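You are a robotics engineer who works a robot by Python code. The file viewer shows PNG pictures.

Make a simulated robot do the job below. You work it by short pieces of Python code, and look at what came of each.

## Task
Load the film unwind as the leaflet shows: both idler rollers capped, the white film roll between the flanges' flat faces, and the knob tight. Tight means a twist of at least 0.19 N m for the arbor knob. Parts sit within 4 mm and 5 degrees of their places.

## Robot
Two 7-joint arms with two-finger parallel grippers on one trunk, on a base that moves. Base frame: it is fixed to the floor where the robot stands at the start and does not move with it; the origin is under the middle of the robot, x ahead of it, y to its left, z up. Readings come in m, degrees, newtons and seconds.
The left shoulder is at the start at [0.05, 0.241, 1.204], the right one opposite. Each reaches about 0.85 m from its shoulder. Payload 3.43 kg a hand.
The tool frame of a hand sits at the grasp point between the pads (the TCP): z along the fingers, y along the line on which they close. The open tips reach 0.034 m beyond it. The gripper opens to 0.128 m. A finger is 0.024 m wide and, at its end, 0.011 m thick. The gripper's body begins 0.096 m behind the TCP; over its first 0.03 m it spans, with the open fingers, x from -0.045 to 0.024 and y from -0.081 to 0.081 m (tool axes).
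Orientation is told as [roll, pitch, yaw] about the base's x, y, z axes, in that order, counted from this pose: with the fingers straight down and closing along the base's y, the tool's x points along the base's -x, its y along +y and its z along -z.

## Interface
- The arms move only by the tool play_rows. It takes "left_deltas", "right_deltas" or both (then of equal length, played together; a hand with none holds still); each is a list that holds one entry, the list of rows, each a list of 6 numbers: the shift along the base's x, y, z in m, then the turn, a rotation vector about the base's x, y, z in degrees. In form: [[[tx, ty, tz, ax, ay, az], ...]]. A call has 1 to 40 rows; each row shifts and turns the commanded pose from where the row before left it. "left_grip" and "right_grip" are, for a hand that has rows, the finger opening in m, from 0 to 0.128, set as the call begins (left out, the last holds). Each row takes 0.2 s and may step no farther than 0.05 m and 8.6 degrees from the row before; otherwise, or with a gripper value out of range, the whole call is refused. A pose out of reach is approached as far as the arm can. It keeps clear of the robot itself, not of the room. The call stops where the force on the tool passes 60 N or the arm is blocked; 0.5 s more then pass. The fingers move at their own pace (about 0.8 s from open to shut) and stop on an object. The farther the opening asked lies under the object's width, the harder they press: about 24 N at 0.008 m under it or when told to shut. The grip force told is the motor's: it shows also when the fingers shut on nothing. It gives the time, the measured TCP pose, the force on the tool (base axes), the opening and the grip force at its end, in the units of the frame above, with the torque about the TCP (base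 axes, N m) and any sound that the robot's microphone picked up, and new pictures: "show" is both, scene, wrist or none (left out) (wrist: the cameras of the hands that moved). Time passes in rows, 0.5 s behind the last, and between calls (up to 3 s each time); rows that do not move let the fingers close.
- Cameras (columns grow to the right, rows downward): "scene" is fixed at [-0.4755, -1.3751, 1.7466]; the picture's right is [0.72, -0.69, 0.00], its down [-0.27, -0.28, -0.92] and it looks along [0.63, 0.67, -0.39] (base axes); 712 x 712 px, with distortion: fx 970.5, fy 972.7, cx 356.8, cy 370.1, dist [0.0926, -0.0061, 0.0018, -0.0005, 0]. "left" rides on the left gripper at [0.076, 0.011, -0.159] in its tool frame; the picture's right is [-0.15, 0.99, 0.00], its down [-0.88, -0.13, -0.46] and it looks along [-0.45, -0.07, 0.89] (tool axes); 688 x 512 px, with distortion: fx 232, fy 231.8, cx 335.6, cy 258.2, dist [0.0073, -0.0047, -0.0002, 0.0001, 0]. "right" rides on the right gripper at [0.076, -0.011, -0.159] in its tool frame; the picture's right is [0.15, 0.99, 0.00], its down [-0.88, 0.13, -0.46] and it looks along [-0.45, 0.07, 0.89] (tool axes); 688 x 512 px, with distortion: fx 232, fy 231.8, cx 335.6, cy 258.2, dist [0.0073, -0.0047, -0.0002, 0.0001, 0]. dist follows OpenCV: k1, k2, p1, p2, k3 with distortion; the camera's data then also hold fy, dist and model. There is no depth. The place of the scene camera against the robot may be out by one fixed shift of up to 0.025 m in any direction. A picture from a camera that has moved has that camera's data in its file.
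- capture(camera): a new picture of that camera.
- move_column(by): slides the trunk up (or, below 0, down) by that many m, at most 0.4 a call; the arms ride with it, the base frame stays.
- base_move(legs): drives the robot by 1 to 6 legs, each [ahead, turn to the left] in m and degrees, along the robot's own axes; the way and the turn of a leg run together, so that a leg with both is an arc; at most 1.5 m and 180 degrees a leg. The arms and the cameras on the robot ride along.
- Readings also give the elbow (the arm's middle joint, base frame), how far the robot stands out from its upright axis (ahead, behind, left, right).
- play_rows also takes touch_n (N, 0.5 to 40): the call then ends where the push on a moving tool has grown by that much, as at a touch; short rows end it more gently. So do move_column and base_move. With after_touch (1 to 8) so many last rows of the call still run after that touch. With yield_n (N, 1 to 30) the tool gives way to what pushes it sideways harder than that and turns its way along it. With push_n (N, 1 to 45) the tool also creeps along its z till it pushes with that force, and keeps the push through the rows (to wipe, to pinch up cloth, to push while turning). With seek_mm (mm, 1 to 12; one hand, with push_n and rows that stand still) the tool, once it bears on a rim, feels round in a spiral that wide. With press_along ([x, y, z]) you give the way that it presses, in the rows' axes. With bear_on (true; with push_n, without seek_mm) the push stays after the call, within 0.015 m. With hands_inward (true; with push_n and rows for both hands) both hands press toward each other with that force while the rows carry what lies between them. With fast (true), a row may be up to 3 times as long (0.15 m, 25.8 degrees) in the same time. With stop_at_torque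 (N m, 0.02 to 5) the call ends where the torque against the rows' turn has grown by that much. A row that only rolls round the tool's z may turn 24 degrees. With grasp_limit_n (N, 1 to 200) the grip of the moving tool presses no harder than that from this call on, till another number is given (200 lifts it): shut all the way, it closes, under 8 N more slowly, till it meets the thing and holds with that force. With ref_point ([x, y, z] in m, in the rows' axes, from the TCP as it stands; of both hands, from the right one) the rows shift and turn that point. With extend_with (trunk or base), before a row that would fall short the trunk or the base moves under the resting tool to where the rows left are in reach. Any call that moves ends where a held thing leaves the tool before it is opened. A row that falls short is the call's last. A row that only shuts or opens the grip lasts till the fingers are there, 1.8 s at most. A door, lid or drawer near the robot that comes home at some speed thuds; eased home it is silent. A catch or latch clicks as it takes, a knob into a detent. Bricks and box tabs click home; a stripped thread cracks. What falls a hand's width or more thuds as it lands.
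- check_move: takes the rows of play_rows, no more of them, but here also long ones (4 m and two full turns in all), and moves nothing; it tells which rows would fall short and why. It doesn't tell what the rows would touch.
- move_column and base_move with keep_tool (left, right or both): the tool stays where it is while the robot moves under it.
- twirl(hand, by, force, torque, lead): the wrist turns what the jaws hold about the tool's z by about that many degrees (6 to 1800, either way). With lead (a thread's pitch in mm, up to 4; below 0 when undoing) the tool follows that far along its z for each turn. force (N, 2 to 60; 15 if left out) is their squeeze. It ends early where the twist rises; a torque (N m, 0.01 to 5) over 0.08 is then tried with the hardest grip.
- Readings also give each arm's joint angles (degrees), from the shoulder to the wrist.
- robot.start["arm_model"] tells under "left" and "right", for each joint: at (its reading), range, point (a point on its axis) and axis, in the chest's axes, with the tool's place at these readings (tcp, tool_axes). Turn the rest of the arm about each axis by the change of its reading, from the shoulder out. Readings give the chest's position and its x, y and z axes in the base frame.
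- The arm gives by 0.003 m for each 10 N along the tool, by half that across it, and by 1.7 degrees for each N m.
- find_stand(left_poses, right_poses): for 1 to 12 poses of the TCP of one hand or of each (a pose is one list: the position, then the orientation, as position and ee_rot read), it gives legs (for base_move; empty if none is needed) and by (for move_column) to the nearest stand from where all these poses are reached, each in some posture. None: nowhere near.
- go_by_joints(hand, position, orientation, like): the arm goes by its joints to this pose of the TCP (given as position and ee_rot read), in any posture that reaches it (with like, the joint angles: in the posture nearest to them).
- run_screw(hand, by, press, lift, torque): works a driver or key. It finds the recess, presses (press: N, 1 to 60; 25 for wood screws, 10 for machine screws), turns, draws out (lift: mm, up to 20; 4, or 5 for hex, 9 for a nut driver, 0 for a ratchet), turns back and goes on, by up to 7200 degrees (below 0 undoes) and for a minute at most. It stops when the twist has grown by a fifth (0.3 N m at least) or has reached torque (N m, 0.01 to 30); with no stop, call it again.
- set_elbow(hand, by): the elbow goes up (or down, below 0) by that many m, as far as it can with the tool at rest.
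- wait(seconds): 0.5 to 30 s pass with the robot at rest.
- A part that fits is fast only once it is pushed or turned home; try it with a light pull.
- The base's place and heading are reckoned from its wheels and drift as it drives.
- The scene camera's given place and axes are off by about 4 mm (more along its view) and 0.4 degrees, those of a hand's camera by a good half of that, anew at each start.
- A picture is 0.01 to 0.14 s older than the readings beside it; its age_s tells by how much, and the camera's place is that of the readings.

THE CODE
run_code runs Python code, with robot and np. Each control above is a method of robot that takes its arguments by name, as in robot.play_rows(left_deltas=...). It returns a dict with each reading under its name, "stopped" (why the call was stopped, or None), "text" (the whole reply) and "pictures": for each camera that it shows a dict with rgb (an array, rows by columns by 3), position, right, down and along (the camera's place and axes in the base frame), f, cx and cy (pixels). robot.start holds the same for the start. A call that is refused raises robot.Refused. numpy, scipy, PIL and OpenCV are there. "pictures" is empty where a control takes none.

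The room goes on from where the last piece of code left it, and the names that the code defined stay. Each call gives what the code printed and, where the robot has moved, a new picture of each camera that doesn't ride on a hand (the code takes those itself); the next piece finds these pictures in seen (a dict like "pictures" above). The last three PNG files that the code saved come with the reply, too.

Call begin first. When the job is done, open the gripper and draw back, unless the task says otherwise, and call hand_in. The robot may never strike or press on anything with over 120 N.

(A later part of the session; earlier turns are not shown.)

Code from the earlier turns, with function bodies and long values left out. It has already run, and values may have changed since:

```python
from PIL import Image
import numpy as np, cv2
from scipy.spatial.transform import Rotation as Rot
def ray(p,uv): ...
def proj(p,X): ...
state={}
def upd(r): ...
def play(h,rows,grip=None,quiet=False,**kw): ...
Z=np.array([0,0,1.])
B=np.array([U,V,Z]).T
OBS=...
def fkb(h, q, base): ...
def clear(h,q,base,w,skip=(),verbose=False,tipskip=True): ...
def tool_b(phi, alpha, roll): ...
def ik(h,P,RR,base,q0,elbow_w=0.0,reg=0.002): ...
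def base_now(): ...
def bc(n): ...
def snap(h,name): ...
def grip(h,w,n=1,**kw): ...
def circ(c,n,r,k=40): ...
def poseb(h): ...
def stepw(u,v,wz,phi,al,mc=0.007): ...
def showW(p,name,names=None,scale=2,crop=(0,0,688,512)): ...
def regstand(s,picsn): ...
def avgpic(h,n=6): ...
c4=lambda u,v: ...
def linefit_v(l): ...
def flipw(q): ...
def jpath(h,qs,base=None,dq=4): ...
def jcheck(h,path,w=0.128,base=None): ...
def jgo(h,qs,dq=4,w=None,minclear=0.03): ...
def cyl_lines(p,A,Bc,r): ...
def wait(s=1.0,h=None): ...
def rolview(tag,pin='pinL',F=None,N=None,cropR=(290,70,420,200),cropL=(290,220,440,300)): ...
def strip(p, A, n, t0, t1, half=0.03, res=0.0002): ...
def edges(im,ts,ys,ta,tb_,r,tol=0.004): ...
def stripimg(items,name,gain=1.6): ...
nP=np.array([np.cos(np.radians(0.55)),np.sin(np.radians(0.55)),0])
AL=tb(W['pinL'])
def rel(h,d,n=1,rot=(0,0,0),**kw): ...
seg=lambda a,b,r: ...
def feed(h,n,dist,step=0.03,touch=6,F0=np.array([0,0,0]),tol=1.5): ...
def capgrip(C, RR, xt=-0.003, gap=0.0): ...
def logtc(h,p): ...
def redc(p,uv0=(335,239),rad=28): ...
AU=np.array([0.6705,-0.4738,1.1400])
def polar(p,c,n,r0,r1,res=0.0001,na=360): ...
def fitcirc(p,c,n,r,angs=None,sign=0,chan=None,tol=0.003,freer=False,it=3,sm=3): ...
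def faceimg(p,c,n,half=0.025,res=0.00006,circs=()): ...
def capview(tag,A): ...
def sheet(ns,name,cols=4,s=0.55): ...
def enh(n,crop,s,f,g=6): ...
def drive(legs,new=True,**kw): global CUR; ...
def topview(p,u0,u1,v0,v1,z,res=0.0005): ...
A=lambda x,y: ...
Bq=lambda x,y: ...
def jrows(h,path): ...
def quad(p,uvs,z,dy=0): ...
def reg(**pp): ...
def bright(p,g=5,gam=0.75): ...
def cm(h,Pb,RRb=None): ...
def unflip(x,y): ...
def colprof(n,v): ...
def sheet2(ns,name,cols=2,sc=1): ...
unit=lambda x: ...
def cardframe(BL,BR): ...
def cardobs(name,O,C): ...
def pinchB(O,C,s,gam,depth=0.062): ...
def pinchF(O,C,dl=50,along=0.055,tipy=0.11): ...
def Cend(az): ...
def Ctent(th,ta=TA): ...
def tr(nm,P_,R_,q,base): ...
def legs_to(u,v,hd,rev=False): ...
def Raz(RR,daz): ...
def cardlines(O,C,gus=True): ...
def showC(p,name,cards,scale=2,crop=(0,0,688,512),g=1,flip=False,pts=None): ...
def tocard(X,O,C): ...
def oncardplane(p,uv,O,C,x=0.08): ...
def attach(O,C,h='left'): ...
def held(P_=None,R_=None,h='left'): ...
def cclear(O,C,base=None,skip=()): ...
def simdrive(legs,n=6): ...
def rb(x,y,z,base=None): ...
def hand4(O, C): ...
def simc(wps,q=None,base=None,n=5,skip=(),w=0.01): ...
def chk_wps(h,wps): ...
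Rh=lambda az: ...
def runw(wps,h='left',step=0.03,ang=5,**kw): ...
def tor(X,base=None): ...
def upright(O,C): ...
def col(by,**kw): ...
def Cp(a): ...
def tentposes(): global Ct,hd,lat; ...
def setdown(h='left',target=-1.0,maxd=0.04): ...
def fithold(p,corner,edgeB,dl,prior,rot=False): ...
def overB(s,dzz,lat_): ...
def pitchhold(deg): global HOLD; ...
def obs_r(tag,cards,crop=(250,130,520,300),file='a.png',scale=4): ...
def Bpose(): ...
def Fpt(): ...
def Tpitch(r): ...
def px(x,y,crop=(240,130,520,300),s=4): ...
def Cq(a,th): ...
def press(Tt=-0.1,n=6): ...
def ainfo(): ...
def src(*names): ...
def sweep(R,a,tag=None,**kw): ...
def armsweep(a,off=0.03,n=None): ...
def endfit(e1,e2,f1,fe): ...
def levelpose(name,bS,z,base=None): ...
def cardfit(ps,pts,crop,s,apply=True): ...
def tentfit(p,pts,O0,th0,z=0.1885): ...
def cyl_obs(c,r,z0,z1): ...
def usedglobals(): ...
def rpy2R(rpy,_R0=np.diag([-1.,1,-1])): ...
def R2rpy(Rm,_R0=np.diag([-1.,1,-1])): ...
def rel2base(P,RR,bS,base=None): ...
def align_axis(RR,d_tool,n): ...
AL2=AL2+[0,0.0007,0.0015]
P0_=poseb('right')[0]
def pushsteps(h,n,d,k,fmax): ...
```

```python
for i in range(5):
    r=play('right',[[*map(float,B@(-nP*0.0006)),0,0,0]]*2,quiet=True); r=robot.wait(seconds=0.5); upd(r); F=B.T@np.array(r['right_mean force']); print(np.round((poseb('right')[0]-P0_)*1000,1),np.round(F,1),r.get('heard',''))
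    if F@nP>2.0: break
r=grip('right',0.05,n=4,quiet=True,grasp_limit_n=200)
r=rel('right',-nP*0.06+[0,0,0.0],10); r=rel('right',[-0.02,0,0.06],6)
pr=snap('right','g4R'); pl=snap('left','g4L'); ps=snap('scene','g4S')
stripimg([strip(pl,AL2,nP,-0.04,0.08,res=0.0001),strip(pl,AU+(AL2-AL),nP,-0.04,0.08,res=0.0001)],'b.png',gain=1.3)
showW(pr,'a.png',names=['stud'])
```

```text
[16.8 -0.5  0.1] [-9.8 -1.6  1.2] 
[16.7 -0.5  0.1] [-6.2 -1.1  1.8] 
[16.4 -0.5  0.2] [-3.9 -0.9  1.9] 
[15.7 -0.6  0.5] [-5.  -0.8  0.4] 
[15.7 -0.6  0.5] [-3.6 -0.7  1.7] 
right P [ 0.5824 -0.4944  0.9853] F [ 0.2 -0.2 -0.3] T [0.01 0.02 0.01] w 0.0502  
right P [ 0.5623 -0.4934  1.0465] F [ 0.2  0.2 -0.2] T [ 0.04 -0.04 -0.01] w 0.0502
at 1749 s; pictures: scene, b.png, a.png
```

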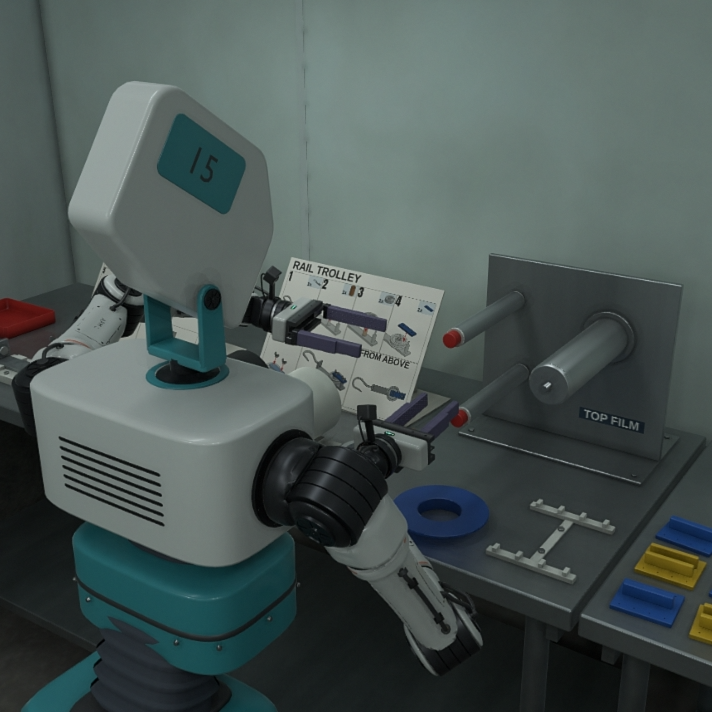

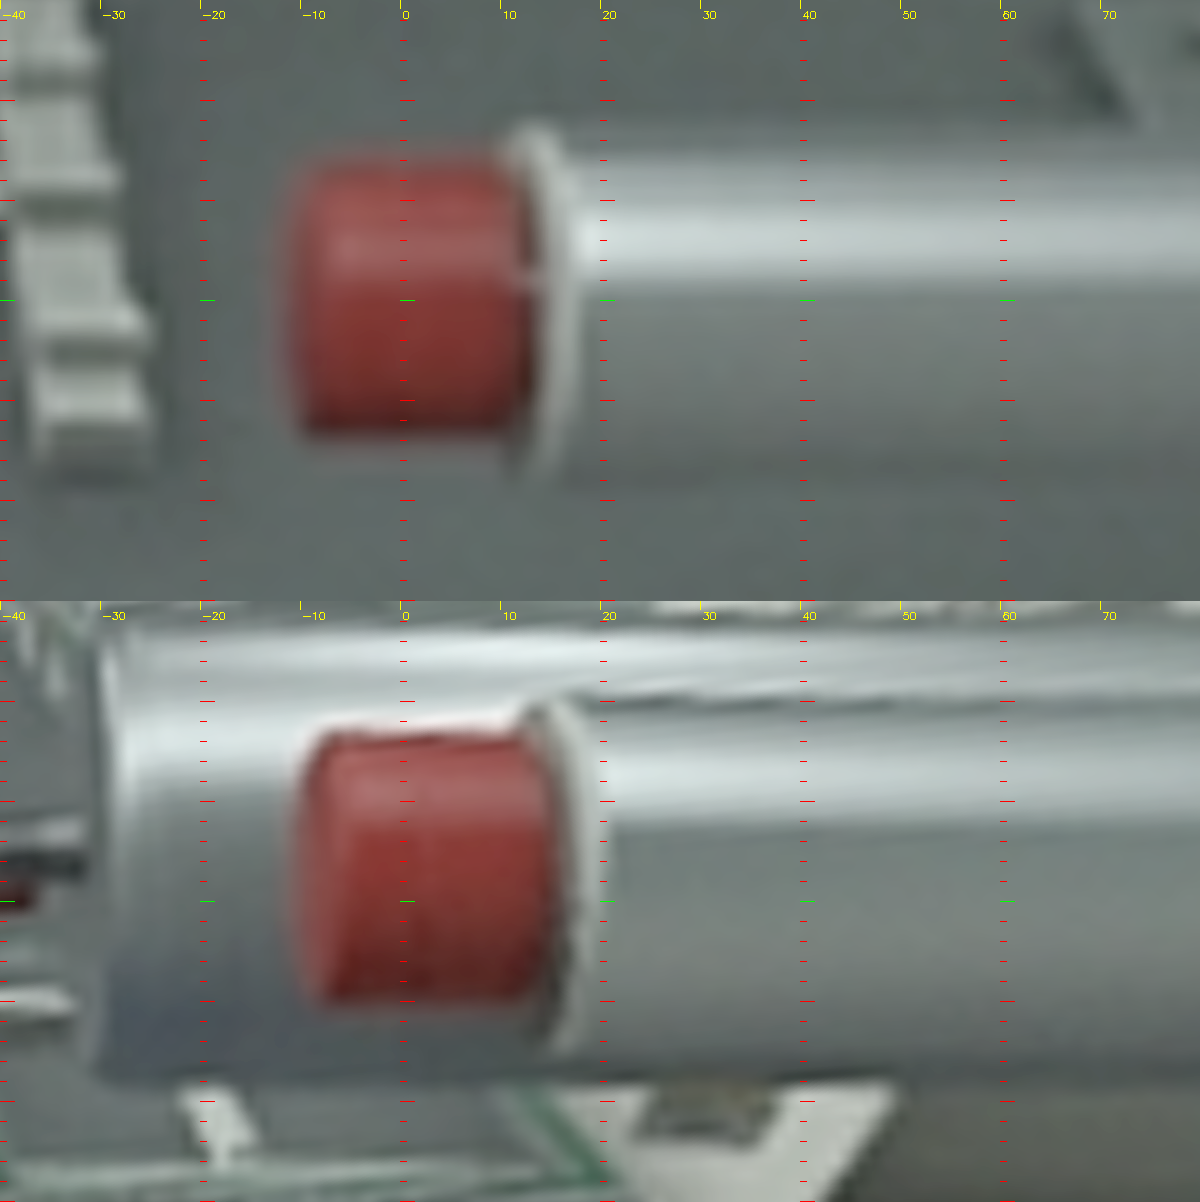

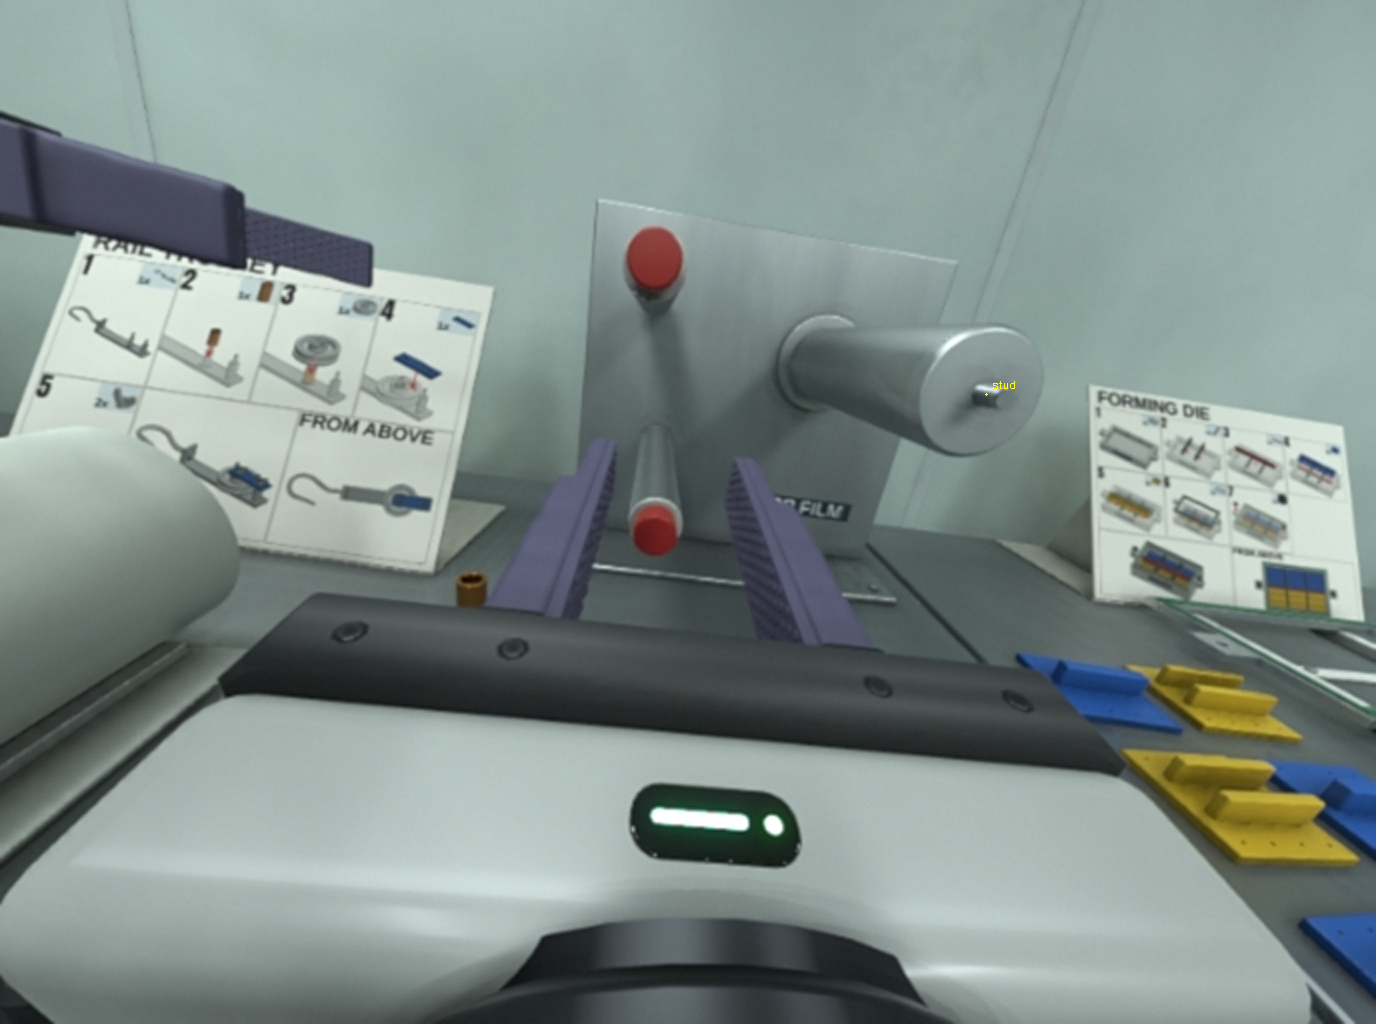

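```python
p1=bc('g1R'); ps=bc('g4S'); p4=bc('g4R'); pl=bc('g4L')
# white roll end face: centre from two views
def tri_(obs_):
    A_=np.zeros((3,3)); b_=np.zeros(3)
    for p_,uv in obs_:
        o,v=ray(p_,uv); v=v/np.linalg.norm(v); M=np.eye(3)-np.outer(v,v); A_+=M; b_+=M@o
    X=np.linalg.solve(A_,b_); return X,[np.round(proj(p_,X)[0]-uv,1) for p_,uv in obs_]
S1=bc('c36S')
X,e_=tri_([(p1,np.array([288,490])/2-0.25),(S1,np.array([244.5,439.5]))]); print(X,e_)
ux=np.array([1.,0,0])
for nm,p_ in [('right',p1),('scene',S1)]:
    c1,r1,e1=fitcirc(p_,X,ux,0.039,sign=1,freer=True,tol=0.006); c2,r2,e2=fitcirc(p_,c1,ux,0.062,angs=[(200,370)] ,sign=-1,freer=True,tol=0.008); print(nm,c1,round(r1,4),round(e1,4),c2,round(r2,4),round(e2,4))
Image.fromarray(np.hstack([faceimg(p_,X,ux,half=0.08,res=0.00022,circs=[(X,0.04),(X,0.06),(X,0.065)]) for p_ in (p1,S1)])).save('a.png')
im=cv2.resize(np.ascontiguousarray(bright(S1,1.5,0.8)[455:555,290:500]),None,fx=7,fy=7,interpolation=cv2.INTER_CUBIC); Image.fromarray(im).save('b.png')
```

```text
[ 0.4697 -0.148   0.9336] [array([0.9, 0.1]), array([-0.6, -0.1])]
right [ 0.4697 -0.1474  0.9322] 0.0446 0.0002 [ 0.4697 -0.1471  0.9328] 0.0704 0.0007
scene [ 0.4697 -0.1472  0.9337] 0.0447 0.0002 [ 0.4697 -0.147   0.9342] 0.0702 0.0007
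at 1749 s; pictures: a.png, b.png
```

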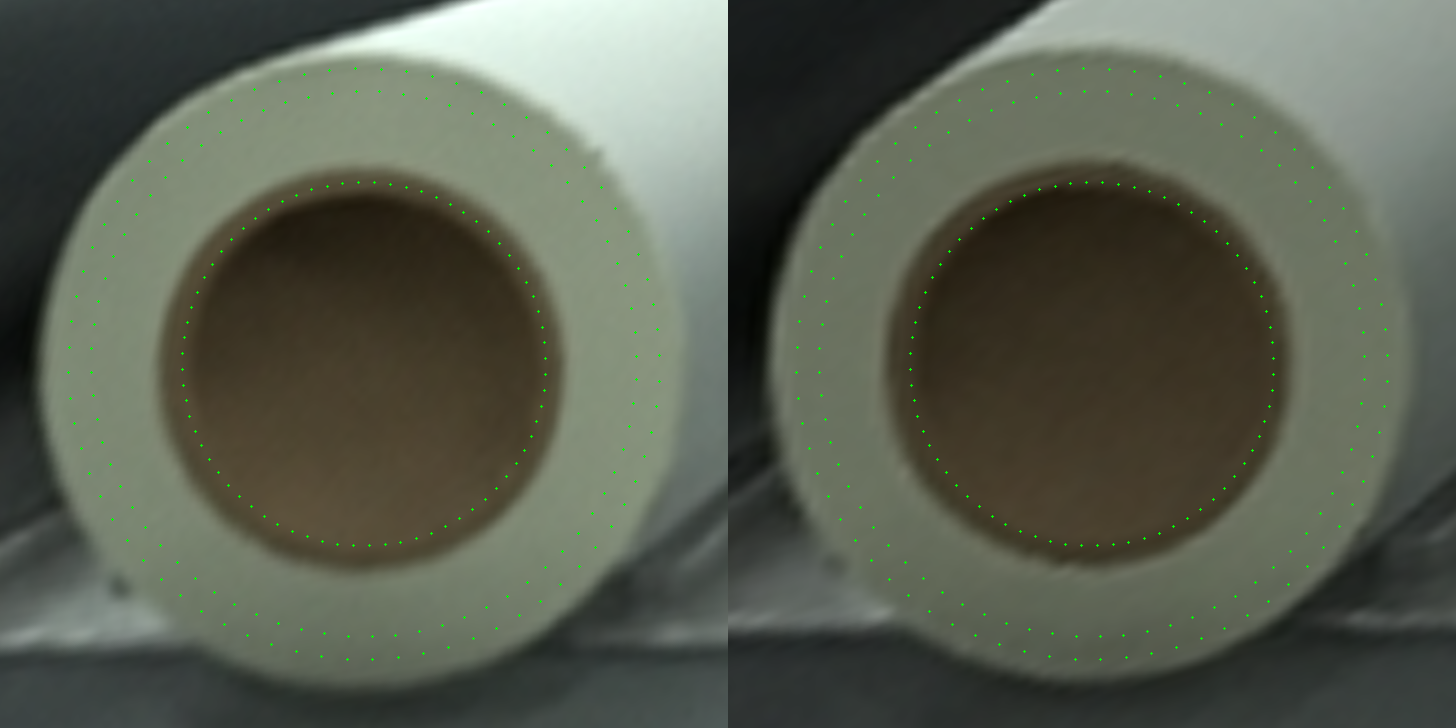

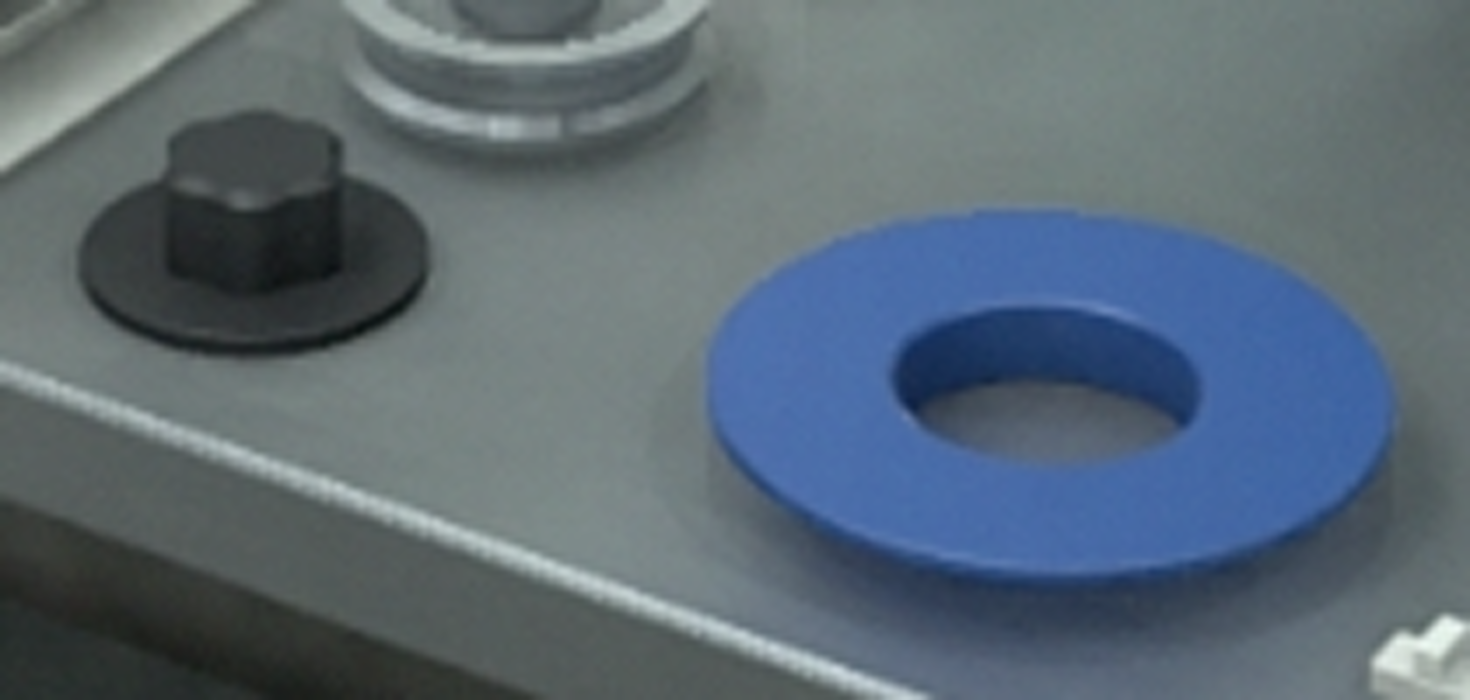

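```python
r=robot.wait(seconds=0.5); upd(r); print([l for l in r['text'].split('\n') if 'trunk' in l])
AR=np.array([0.668,-0.664,1.102]); out=[]
for nm,p_,an in [('g4R',p4,[(0,360)]),('g3R',bc('g3R'),[(0,360)]),('scene',S1,[(0,360)])]:
    c1,r1,e1=fitcirc(p_,AR,nP,0.0375,angs=[(150,380)] ,freer=True,tol=0.005); print(nm,c1,round(r1,4),round(e1,4),p_['position'])
    out.append(faceimg(p_,AR,nP,half=0.05,res=0.0002,circs=[(AR,0.0375),(AR,0.005)]))
Image.fromarray(np.hstack(out)).save('a.png')
stripimg([strip(pl,AR,nP,-0.04,0.30,half=0.06,res=0.00025),strip(S1,AR,nP,-0.04,0.30,half=0.06,res=0.00025)],'b.png',gain=1.3)
WR=np.array([0.4697,-0.1472,0.9335])
stripimg([strip(S1,WR,ux,-0.1,0.34,half=0.09,res=0.00033)],'c.png',gain=1.2)
```

```text
['trunk travel left (down, up): [-0.37, 0.031]']
g4R [ 0.668  -0.6671  1.1035] 0.04 0.0007 [ 0.3941 -0.4833  1.1076]
g3R [ 0.668  -0.6662  1.1011] 0.04 0.0008 [ 0.4022 -0.4784  1.1021]
scene [ 0.668  -0.662   1.1003] 0.0348 0.0006 [-0.7582 -1.25    1.7618]
at 1749 s; pictures: scene, a.png, b.png, c.png
```

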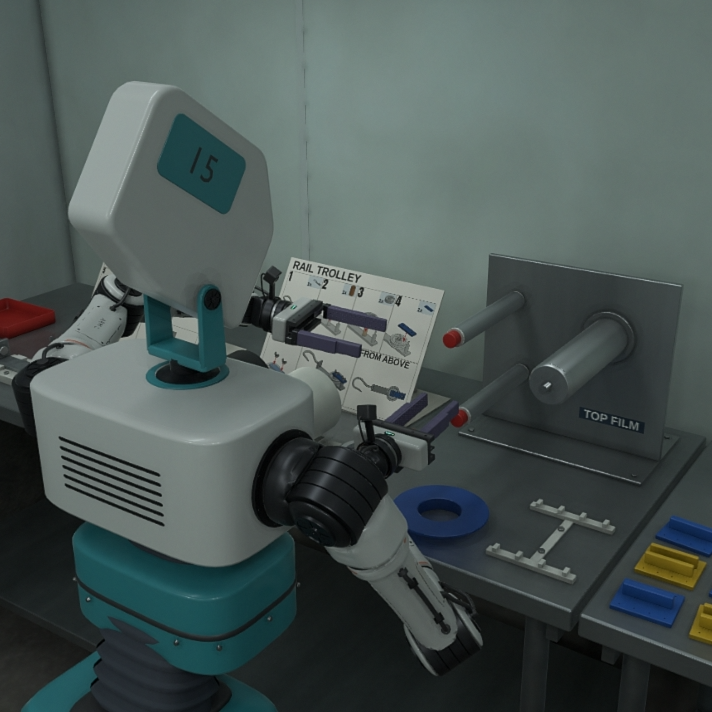

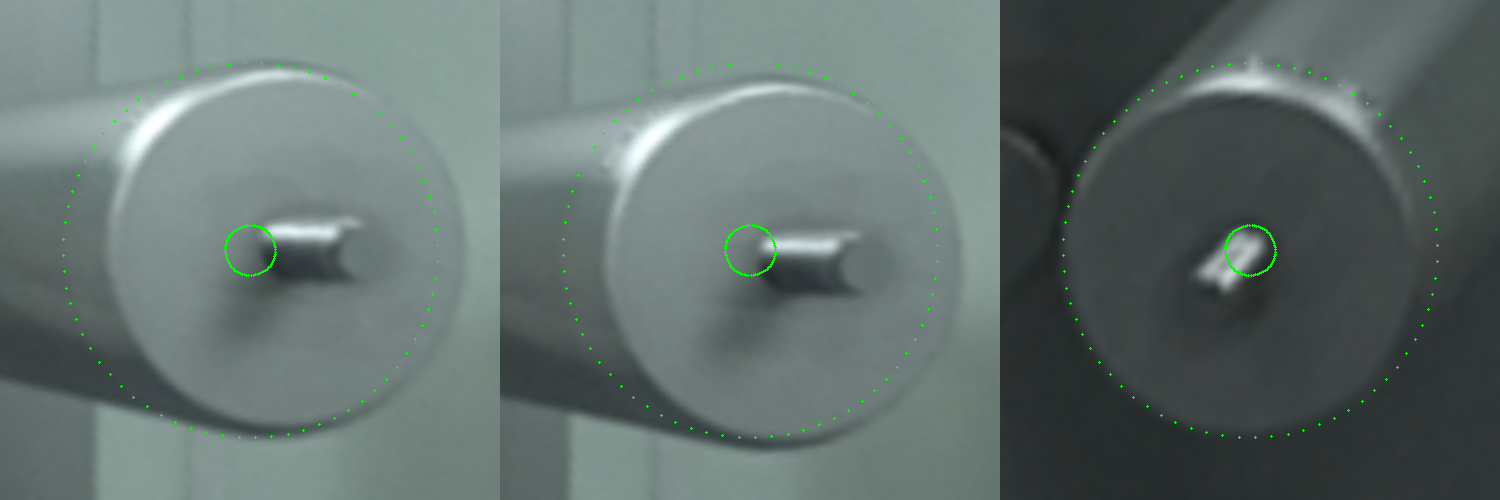

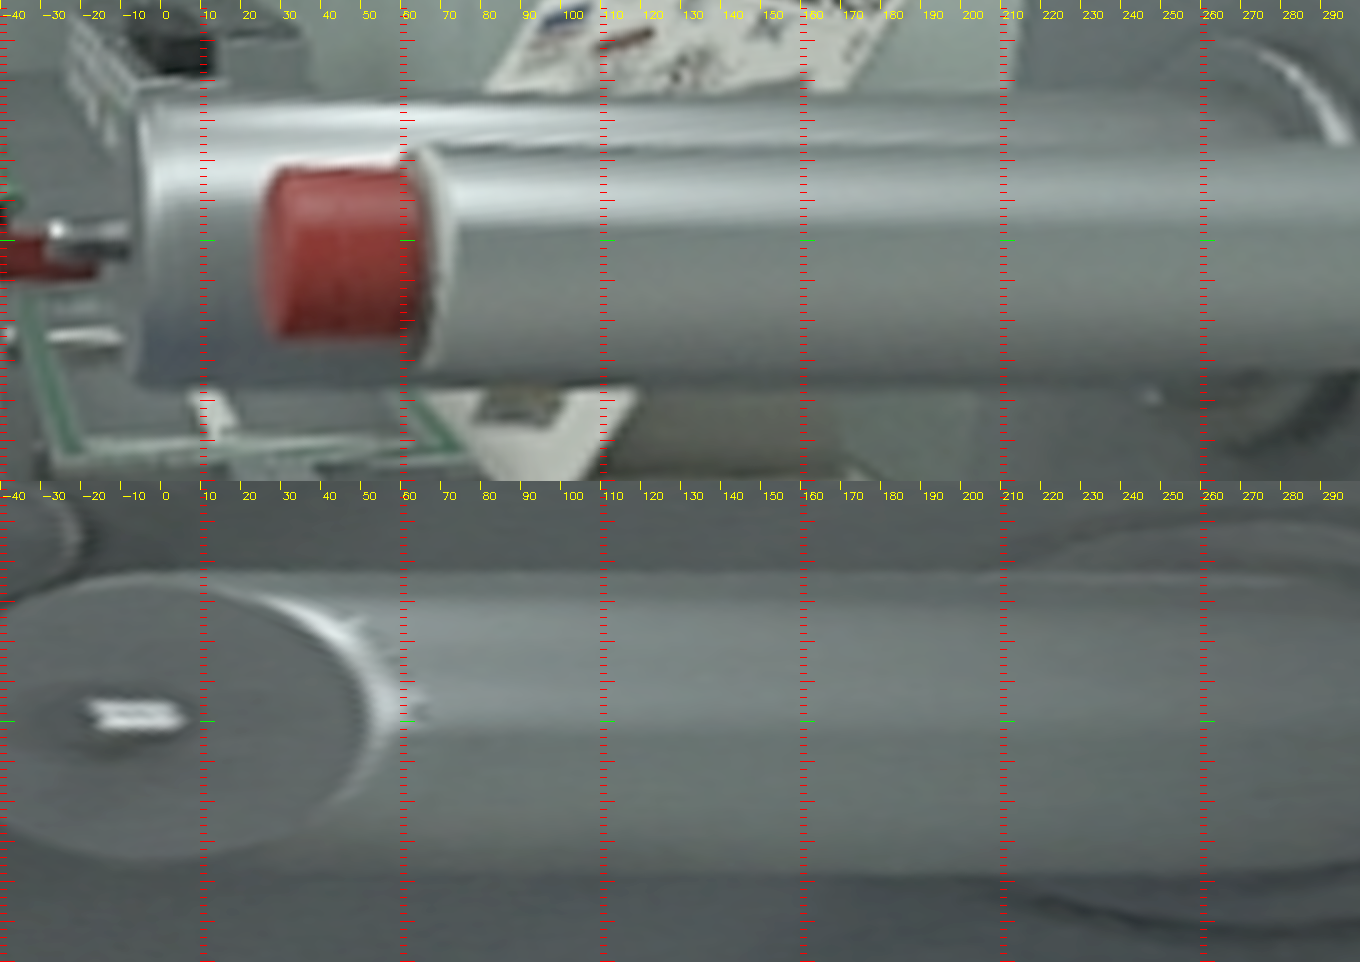

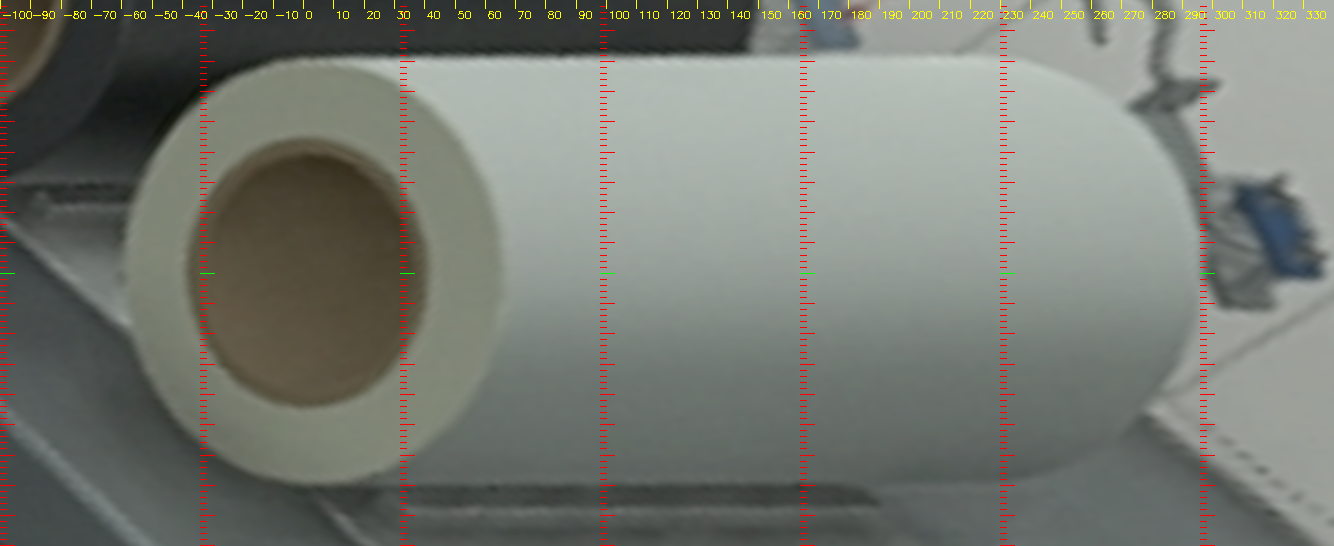

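```python
FR=np.array([0.535,-0.54,0.881])
cF,rF,e=fitcirc(S1,FR,Z,0.085,chan=[-1,0,1],sign=-1,freer=True,tol=0.008); print(cF,rF,e)
cB,rB,e=fitcirc(S1,cF,Z,0.038,freer=True,tol=0.003); print(cB,rB,e)
FR=np.r_[cB[:2],0.881]+(AL2-AL)*[1,1,0]; print(FR)
def simh(h,wps,q=None,base=None,n=5,skip=(),w=0.04,extra=None):
    q=np.array(state[h+'_joint angles']) if q is None else np.array(q,float); base=base or base_now(); Pa_,Ra_=fkb(h,q,base)[:2]
    for Pb,RRb in wps:
        rv=Rot.from_matrix(RRb@Ra_.T).as_rotvec(); wa=('',9); wx=('',9); we=0
        for t in np.linspace(0,1,n+1)[1:]:
            P_=Pa_+(np.array(Pb)-Pa_)*t; R_=Rot.from_rotvec(rv*t).as_matrix()@Ra_; q,e,a=ik(h,P_,R_,base,q); we=max(we,e)
            o=clear(h,q,base,w,skip); k=min(o,key=lambda n:o[n][0]); wa=min(wa,(k,round(float(o[k][0]),3),str(o[k][1])),key=lambda x:x[1])
            if extra is not None:
                X=P_+extra@R_.T; o={n_:f_(X).min() for n_,f_ in OBS.items() if n_ not in skip}; k=min(o,key=o.get); wx=min(wx,(k,round(float(o[k]),3)),key=lambda x:x[1])
        print(np.round(Pb,3),'arm',wa,'load',wx if extra is not None else '','e',round(we,4),np.round(q),'elb',np.round(fkb(h,q,base)[2][3],2)); Pa_,Ra_=np.array(Pb),RRb
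    return q
for az in [15,30]:
    RGf=tool_b(az,90,90); print(az,np.round(RGf[:,0],2),np.round(RGf[:,1],2))
    if RGf[1,0]>0: RGf=tool_b(az,90,-90)
    dz_=RGf[:,2]; Pgf=FR-dz_*(0.085-0.028+0.034); Pgf[2]=0.8785
    w=[(Pgf-dz_*0.09+[0,0,0.13],RGf),(Pgf-dz_*0.09,RGf),(Pgf,RGf)]
    simh('right',w,w=0.012,skip=('flR',)); chk_wps('right',w)
```

```text
[ 0.5331 -0.5356  0.881 ] 0.08645342696935257 0.0010150920215960706
[ 0.5338 -0.5354  0.881 ] 0.037938424913545536 0.00038459588360981135
[ 0.5291 -0.5363  0.881 ]
15 [ 0.26 -0.97  0.  ] [-0. -0. -1.]
[ 0.354 -0.583  1.008] arm ('table', 0.114, 'body') load  e 0.0026 [-35.  22. -21. 144. -47. -20. -41.] elb [-0.13 -0.79  0.95]
[ 0.354 -0.583  0.878] arm ('table', 0.154, 'body') load  e 0.0 [-41.  -2.  -7. 120. -51.  15. -46.] elb [-0.16 -0.67  0.95]
[ 0.441 -0.56   0.878] arm ('table', 0.067, 'body') load  e 0.0 [-23.   2. -14. 111. -51.   2. -42.] elb [-0.08 -0.69  0.91]
right hand would fall short: row 1 (row 1: joint 4 at its end (1 is at the shoulder); short by 0.014 m and 6.0 degrees; another posture of the arm reaches the last pose; with extend_with the robot looks for a place from which the rows are in reach)
30 [ 0.5  -0.87  0.  ] [-0. -0. -1.]
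[ 0.372 -0.627  1.008] arm ('table', 0.116, 'body') load  e 0.0 [-35.  44.  -2. 140.  -6.  -5. -51.] elb [-0.09 -0.9   1.01]
[ 0.372 -0.627  0.878] arm ('table', 0.12, 'body') load  e 0.0 [-32.  32. -10. 116. -12.  15. -58.] elb [-0.1  -0.85  0.96]
[ 0.45  -0.582  0.878] arm ('table', 0.042, 'body') load  e 0.0 [-13.  28. -21. 108. -13.   7. -57.] elb [-0.02 -0.83  0.93]
every row is in reach
at 1749 s; pictures: scene
```

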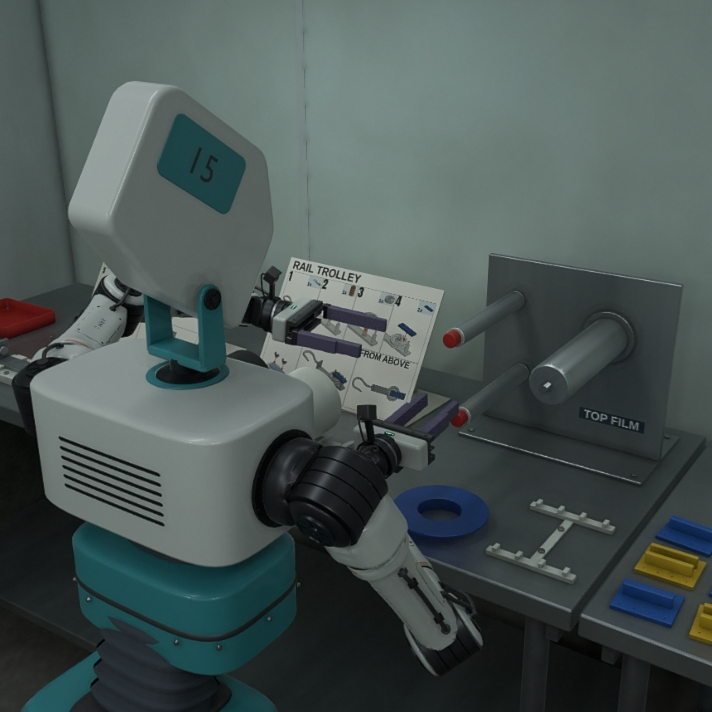

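```python
RGf=tool_b(30,90,90); dz_=RGf[:,2]
Ppre=FR-dz_*(0.085+0.05+0.034); Ppre[2]=0.885
P_,R_=poseb('right'); rv=Rot.from_matrix(RGf@R_.T).as_rotvec()
w=[(np.array([0.47,-0.56,1.04]),Rot.from_rotvec(rv*0.5).as_matrix()@R_),(np.array([0.41,-0.61,1.0]),RGf),(Ppre+[0,0,0.06],RGf),(Ppre,RGf)]
simh('right',w,w=0.03); chk_wps('right',w)
r=grip('right',0.03,n=2,quiet=True)
r=runw(w,h='right',step=0.02,ang=5)
pr=snap('right','k1R'); showC(pr,'a.png',[],scale=2,g=1.4,pts=np.vstack([circ(FR,Z,0.085),circ(FR*[1,1,0]+[0,0,0.86],Z,0.048)]))
```

```text
[ 0.47 -0.56  1.04] arm ('pinL', 0.103, 'tip') load  e 0.0 [  8.  32. -38. 135. -26. -50. -85.] elb [ 0.08 -0.84  0.93]
[ 0.41 -0.61  1.  ] arm ('flR', 0.091, 'tip') load  e 0.0 [-22.  43. -11. 134.  -4.  -9. -53.] elb [-0.05 -0.89  0.98]
[ 0.383 -0.621  0.945] arm ('flR', 0.059, 'tip') load  e 0.0 [-31.  38.  -9. 128.  -8.   4. -57.] elb [-0.09 -0.87  0.98]
[ 0.383 -0.621  0.885] arm ('flR', 0.048, 'tip') load  e 0.0 [-30.  32. -12. 116. -10.  13. -60.] elb [-0.09 -0.85  0.96]
every row is in reach
   [  8.  32. -37. 135. -25. -50. -85.] elb [ 0.0764 -0.8394  0.9357] [('flR', 0.123, 'finger'), ('table', 0.125, 'body')]
   [-22.  43. -11. 135.  -6. -10. -51.] elb [-0.047  -0.8926  0.9795] [('flR', 0.092, 'tip'), ('table', 0.11, 'body')]
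   [-31.  38.  -9. 128. -10.   3. -54.] elb [-0.0885 -0.8727  0.9789] [('flR', 0.059, 'tip'), ('table', 0.11, 'body')]
   [-30.  32. -11. 117. -13.  13. -57.] elb [-0.0918 -0.8447  0.9595] [('flR', 0.047, 'tip'), ('table', 0.109, 'body')]
at 1757 s; pictures: scene, a.png
```

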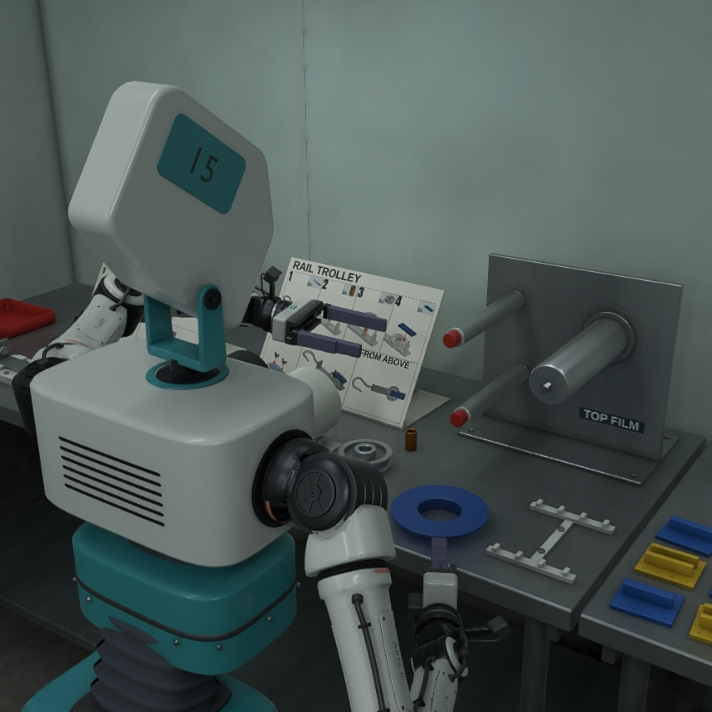

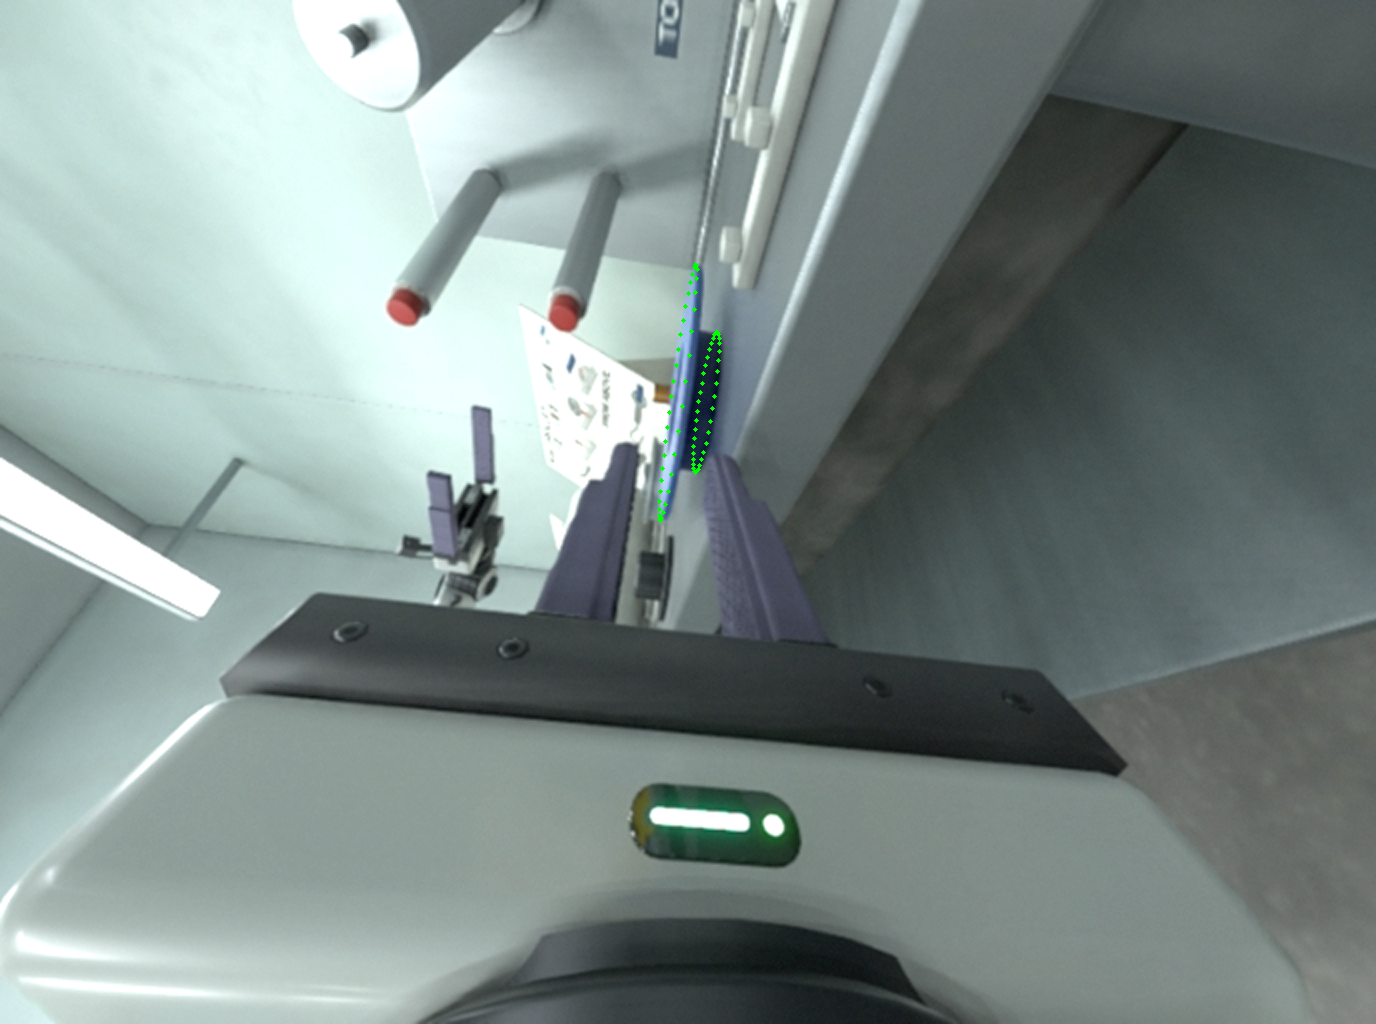

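```python
def sideview(p,c,half=0.1,z0=0.84,z1=0.92,res=0.00015,name='a.png',gain=1.5,nrm=None):
    d=np.array(p['position'])-c if nrm is None else -np.array(nrm,float); d=unit([d[0],d[1],0]); a=np.cross(Z,d)
    xs=np.arange(-half,half,res); zs=np.arange(z1,z0,-res); X=np.r_[c[0],c[1],0]+xs[None,:,None]*a+zs[:,None,None]*Z
    uv=proj(p,X.reshape(-1,3)).reshape(len(zs),len(xs),2).astype(np.float32); im=cv2.remap(p['rgb'],uv[...,0],uv[...,1],cv2.INTER_CUBIC)
    im=np.clip((im/255.)**0.7*255*gain/1.3,0,255).astype(np.uint8).copy()
    for z in np.arange(np.ceil(z0*200)/200,z1,0.005):
        j=int(round((z1-z)/res))
        for x0 in range(0,im.shape[1],150): cv2.line(im,(x0,j),(x0+12,j),(255,0,0),1)
        cv2.putText(im,'%d'%round(z*1000),(14,j+4),cv2.FONT_HERSHEY_SIMPLEX,0.35,(255,255,0),1)
    for x in np.arange(-0.2,0.2,0.01):
        if abs(x)<half: i=int(round((x+half)/res)); cv2.line(im,(i,0),(i,8),(255,255,0),1); cv2.putText(im,'%d'%round(x*1000),(i+2,18),cv2.FONT_HERSHEY_SIMPLEX,0.35,(255,255,0),1)
    if name: Image.fromarray(im).save(name)
    return im
print(pr['position']); sideview(pr,FR,half=0.11);
```

```text
[ 0.2823 -0.7655  0.8963]
at 1757 s; pictures: a.png
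```

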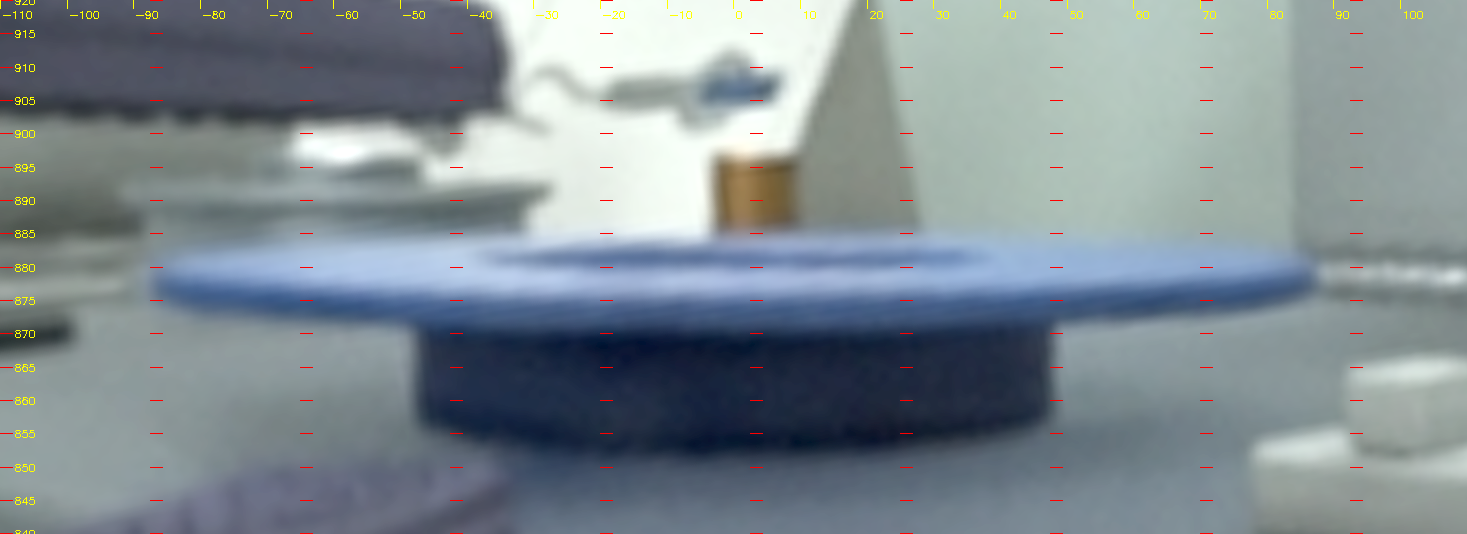

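```python
RGf=tool_b(30,87,90); dz_=RGf[:,2]; dh=unit([dz_[0],dz_[1],0])
tipP=FR-dh*(0.085+0.008); tipP[2]=0.86+0.017+0.010
r=grip('right',0.012,n=3,quiet=True)
r=runw([(tipP-dz_*0.034,RGf)],h='right',step=0.01,ang=3)
def touchdown(h,maxd=0.02,step=0.001,fthr=1.0,d=(0,0,-1)):
    d=np.array(d,float); r=robot.wait(seconds=0.5); upd(r); F0_=B.T@np.array(r[h+'_mean force'])
    for i in range(int(maxd/step)):
        r=play(h,[[*map(float,B@(d*step)),0,0,0]],quiet=True); r=robot.wait(seconds=0.5); upd(r); F=B.T@np.array(r[h+'_mean force'])-F0_
        if -F@d>fthr: print('touch after',i+1,np.round(poseb(h)[0],4),np.round(F,1)); return True
    print('no touch',poseb(h)[0]); return False
r=rel('right',[0,0,-0.005],3)
touchdown('right',0.012)
P_,R_=poseb('right'); print('tip centre',P_+R_[:,2]*0.034,state['right_gripper_width'])
```

```text
[-20.  33. -18. 116. -13.   3. -54.] elb [-0.0505 -0.8499  0.9471] [('flR', 0.006, 'tip'), ('table', 0.074, 'body')]
right P [ 0.42   -0.6001  0.8839] F [ 0.5 -0.4 -1. ] T [-0.01  0.02  0.03] w 0.0127  
touch after 5 [ 0.4214 -0.5988  0.8792] [-0.7 -0.3  1.5]
tip centre [ 0.4509 -0.582   0.8775] 0.012
at 1766 s; pictures: scene
```

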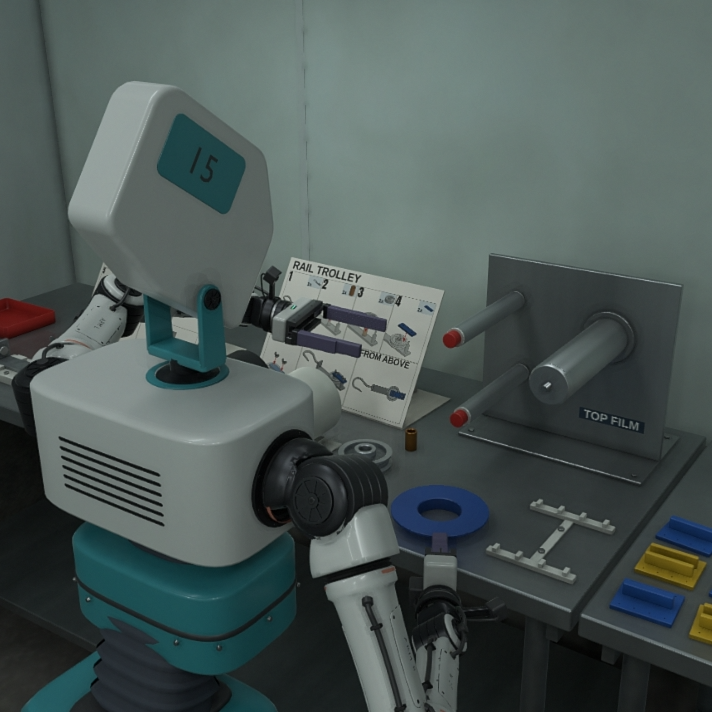

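```python
zt=poseb('right')[0][2]
r=rel('right',[0,0,0.004],2); r=wait(0.5,'right'); print(poseb('right')[0][2]-zt)
pr=snap('right','k2R'); P_,R_=poseb('right'); tip_=P_+R_[:,2]*0.034
sideview(pr,tip_+dh*0.004,half=0.07,res=0.0001,z0=0.85,z1=0.91);
```

```text
right P [ 0.4192 -0.599   0.8829] F [ 0.2 -0.1 -0.6] T [-0.01 -0.02 -0.02] w 0.0124  
right P [ 0.4193 -0.599   0.8831] F [-0.11  0.2   0.08] T [-0.01   0.002  0.   ] w 0.0124 gf 0.0 
0.0039000000000000146
at 1767 s; pictures: scene, a.png
```

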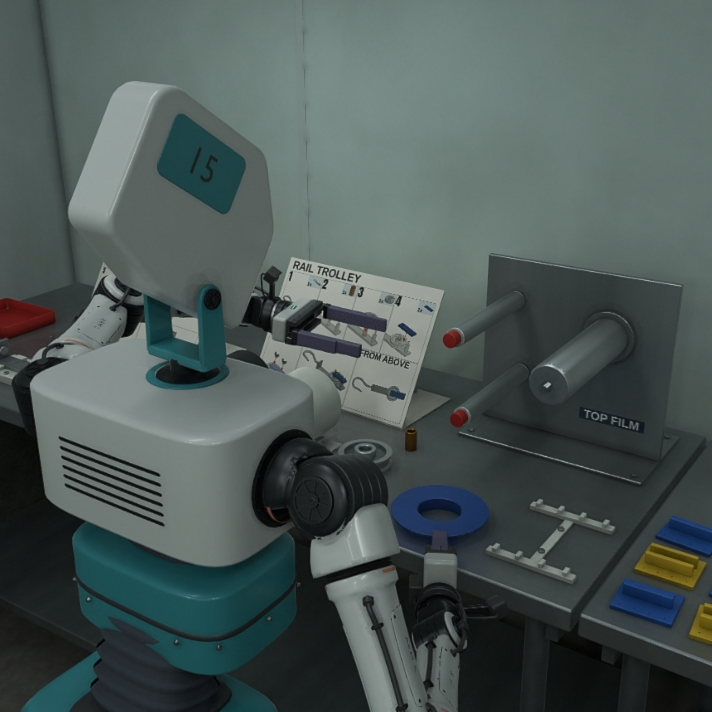

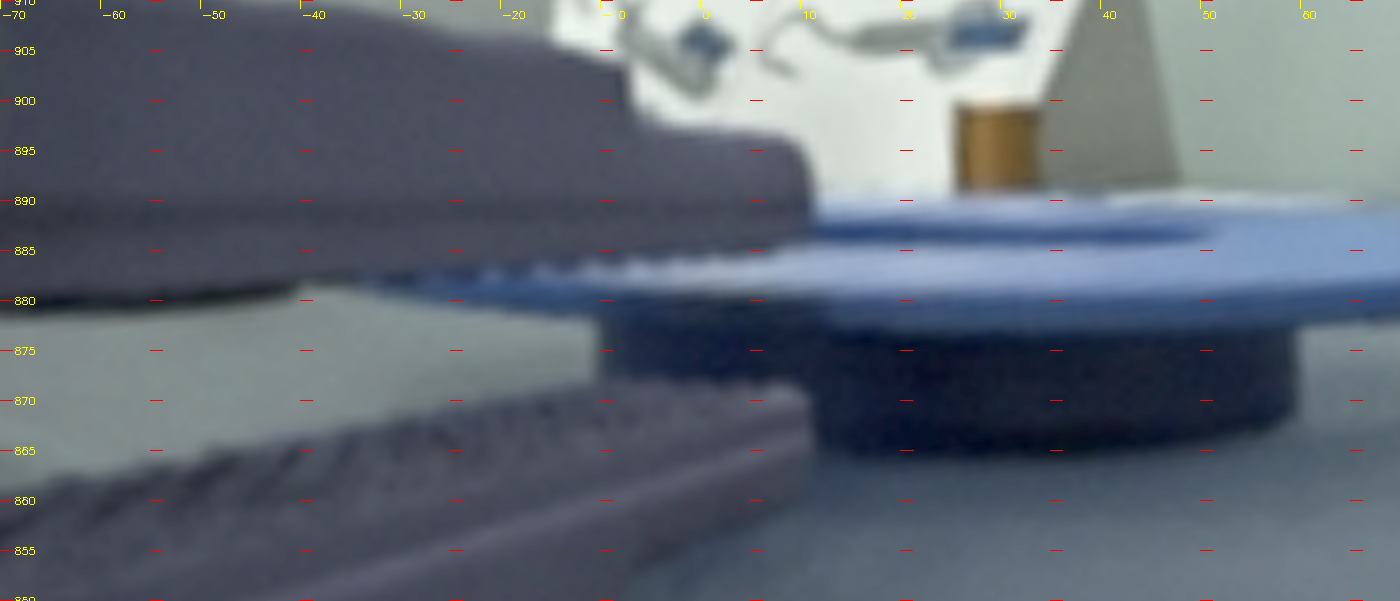

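```python
r=rel('right',dh*0.02,8,touch_n=2.5); r=wait(0.5,'right')
if np.linalg.norm(r['right_mean force'])<1.5:
    r=rel('right',dh*0.02,8,touch_n=2.5); r=wait(0.5,'right')
pr=snap('right','k3R'); P_,R_=poseb('right'); tip_=P_+R_[:,2]*0.034; print(np.linalg.norm((tip_-FR)[:2]))
sideview(pr,tip_,half=0.07,res=0.0001,z0=0.85,z1=0.91);
```

```text
right P [ 0.4381 -0.5901  0.8826] F [ 0.2 -0.1  0.8] T [ 0.01 -0.   -0.03] w 0.0124  
right P [ 0.4379 -0.5902  0.8825] F [-0.   -0.05 -0.07] T [ 0.031 -0.047 -0.01 ] w 0.0124 gf 0.1 
right P [ 0.4546 -0.578   0.8834] F [0.3 0.8 1.2] T [ 0.    0.01 -0.04] w 0.0124  
right P [ 0.4547 -0.578   0.8836] F [-0.19  0.34  0.01] T [-0.02   0.004  0.01 ] w 0.0124 gf 0.0 
0.051294356992382155
at 1772 s; pictures: scene, a.png
```

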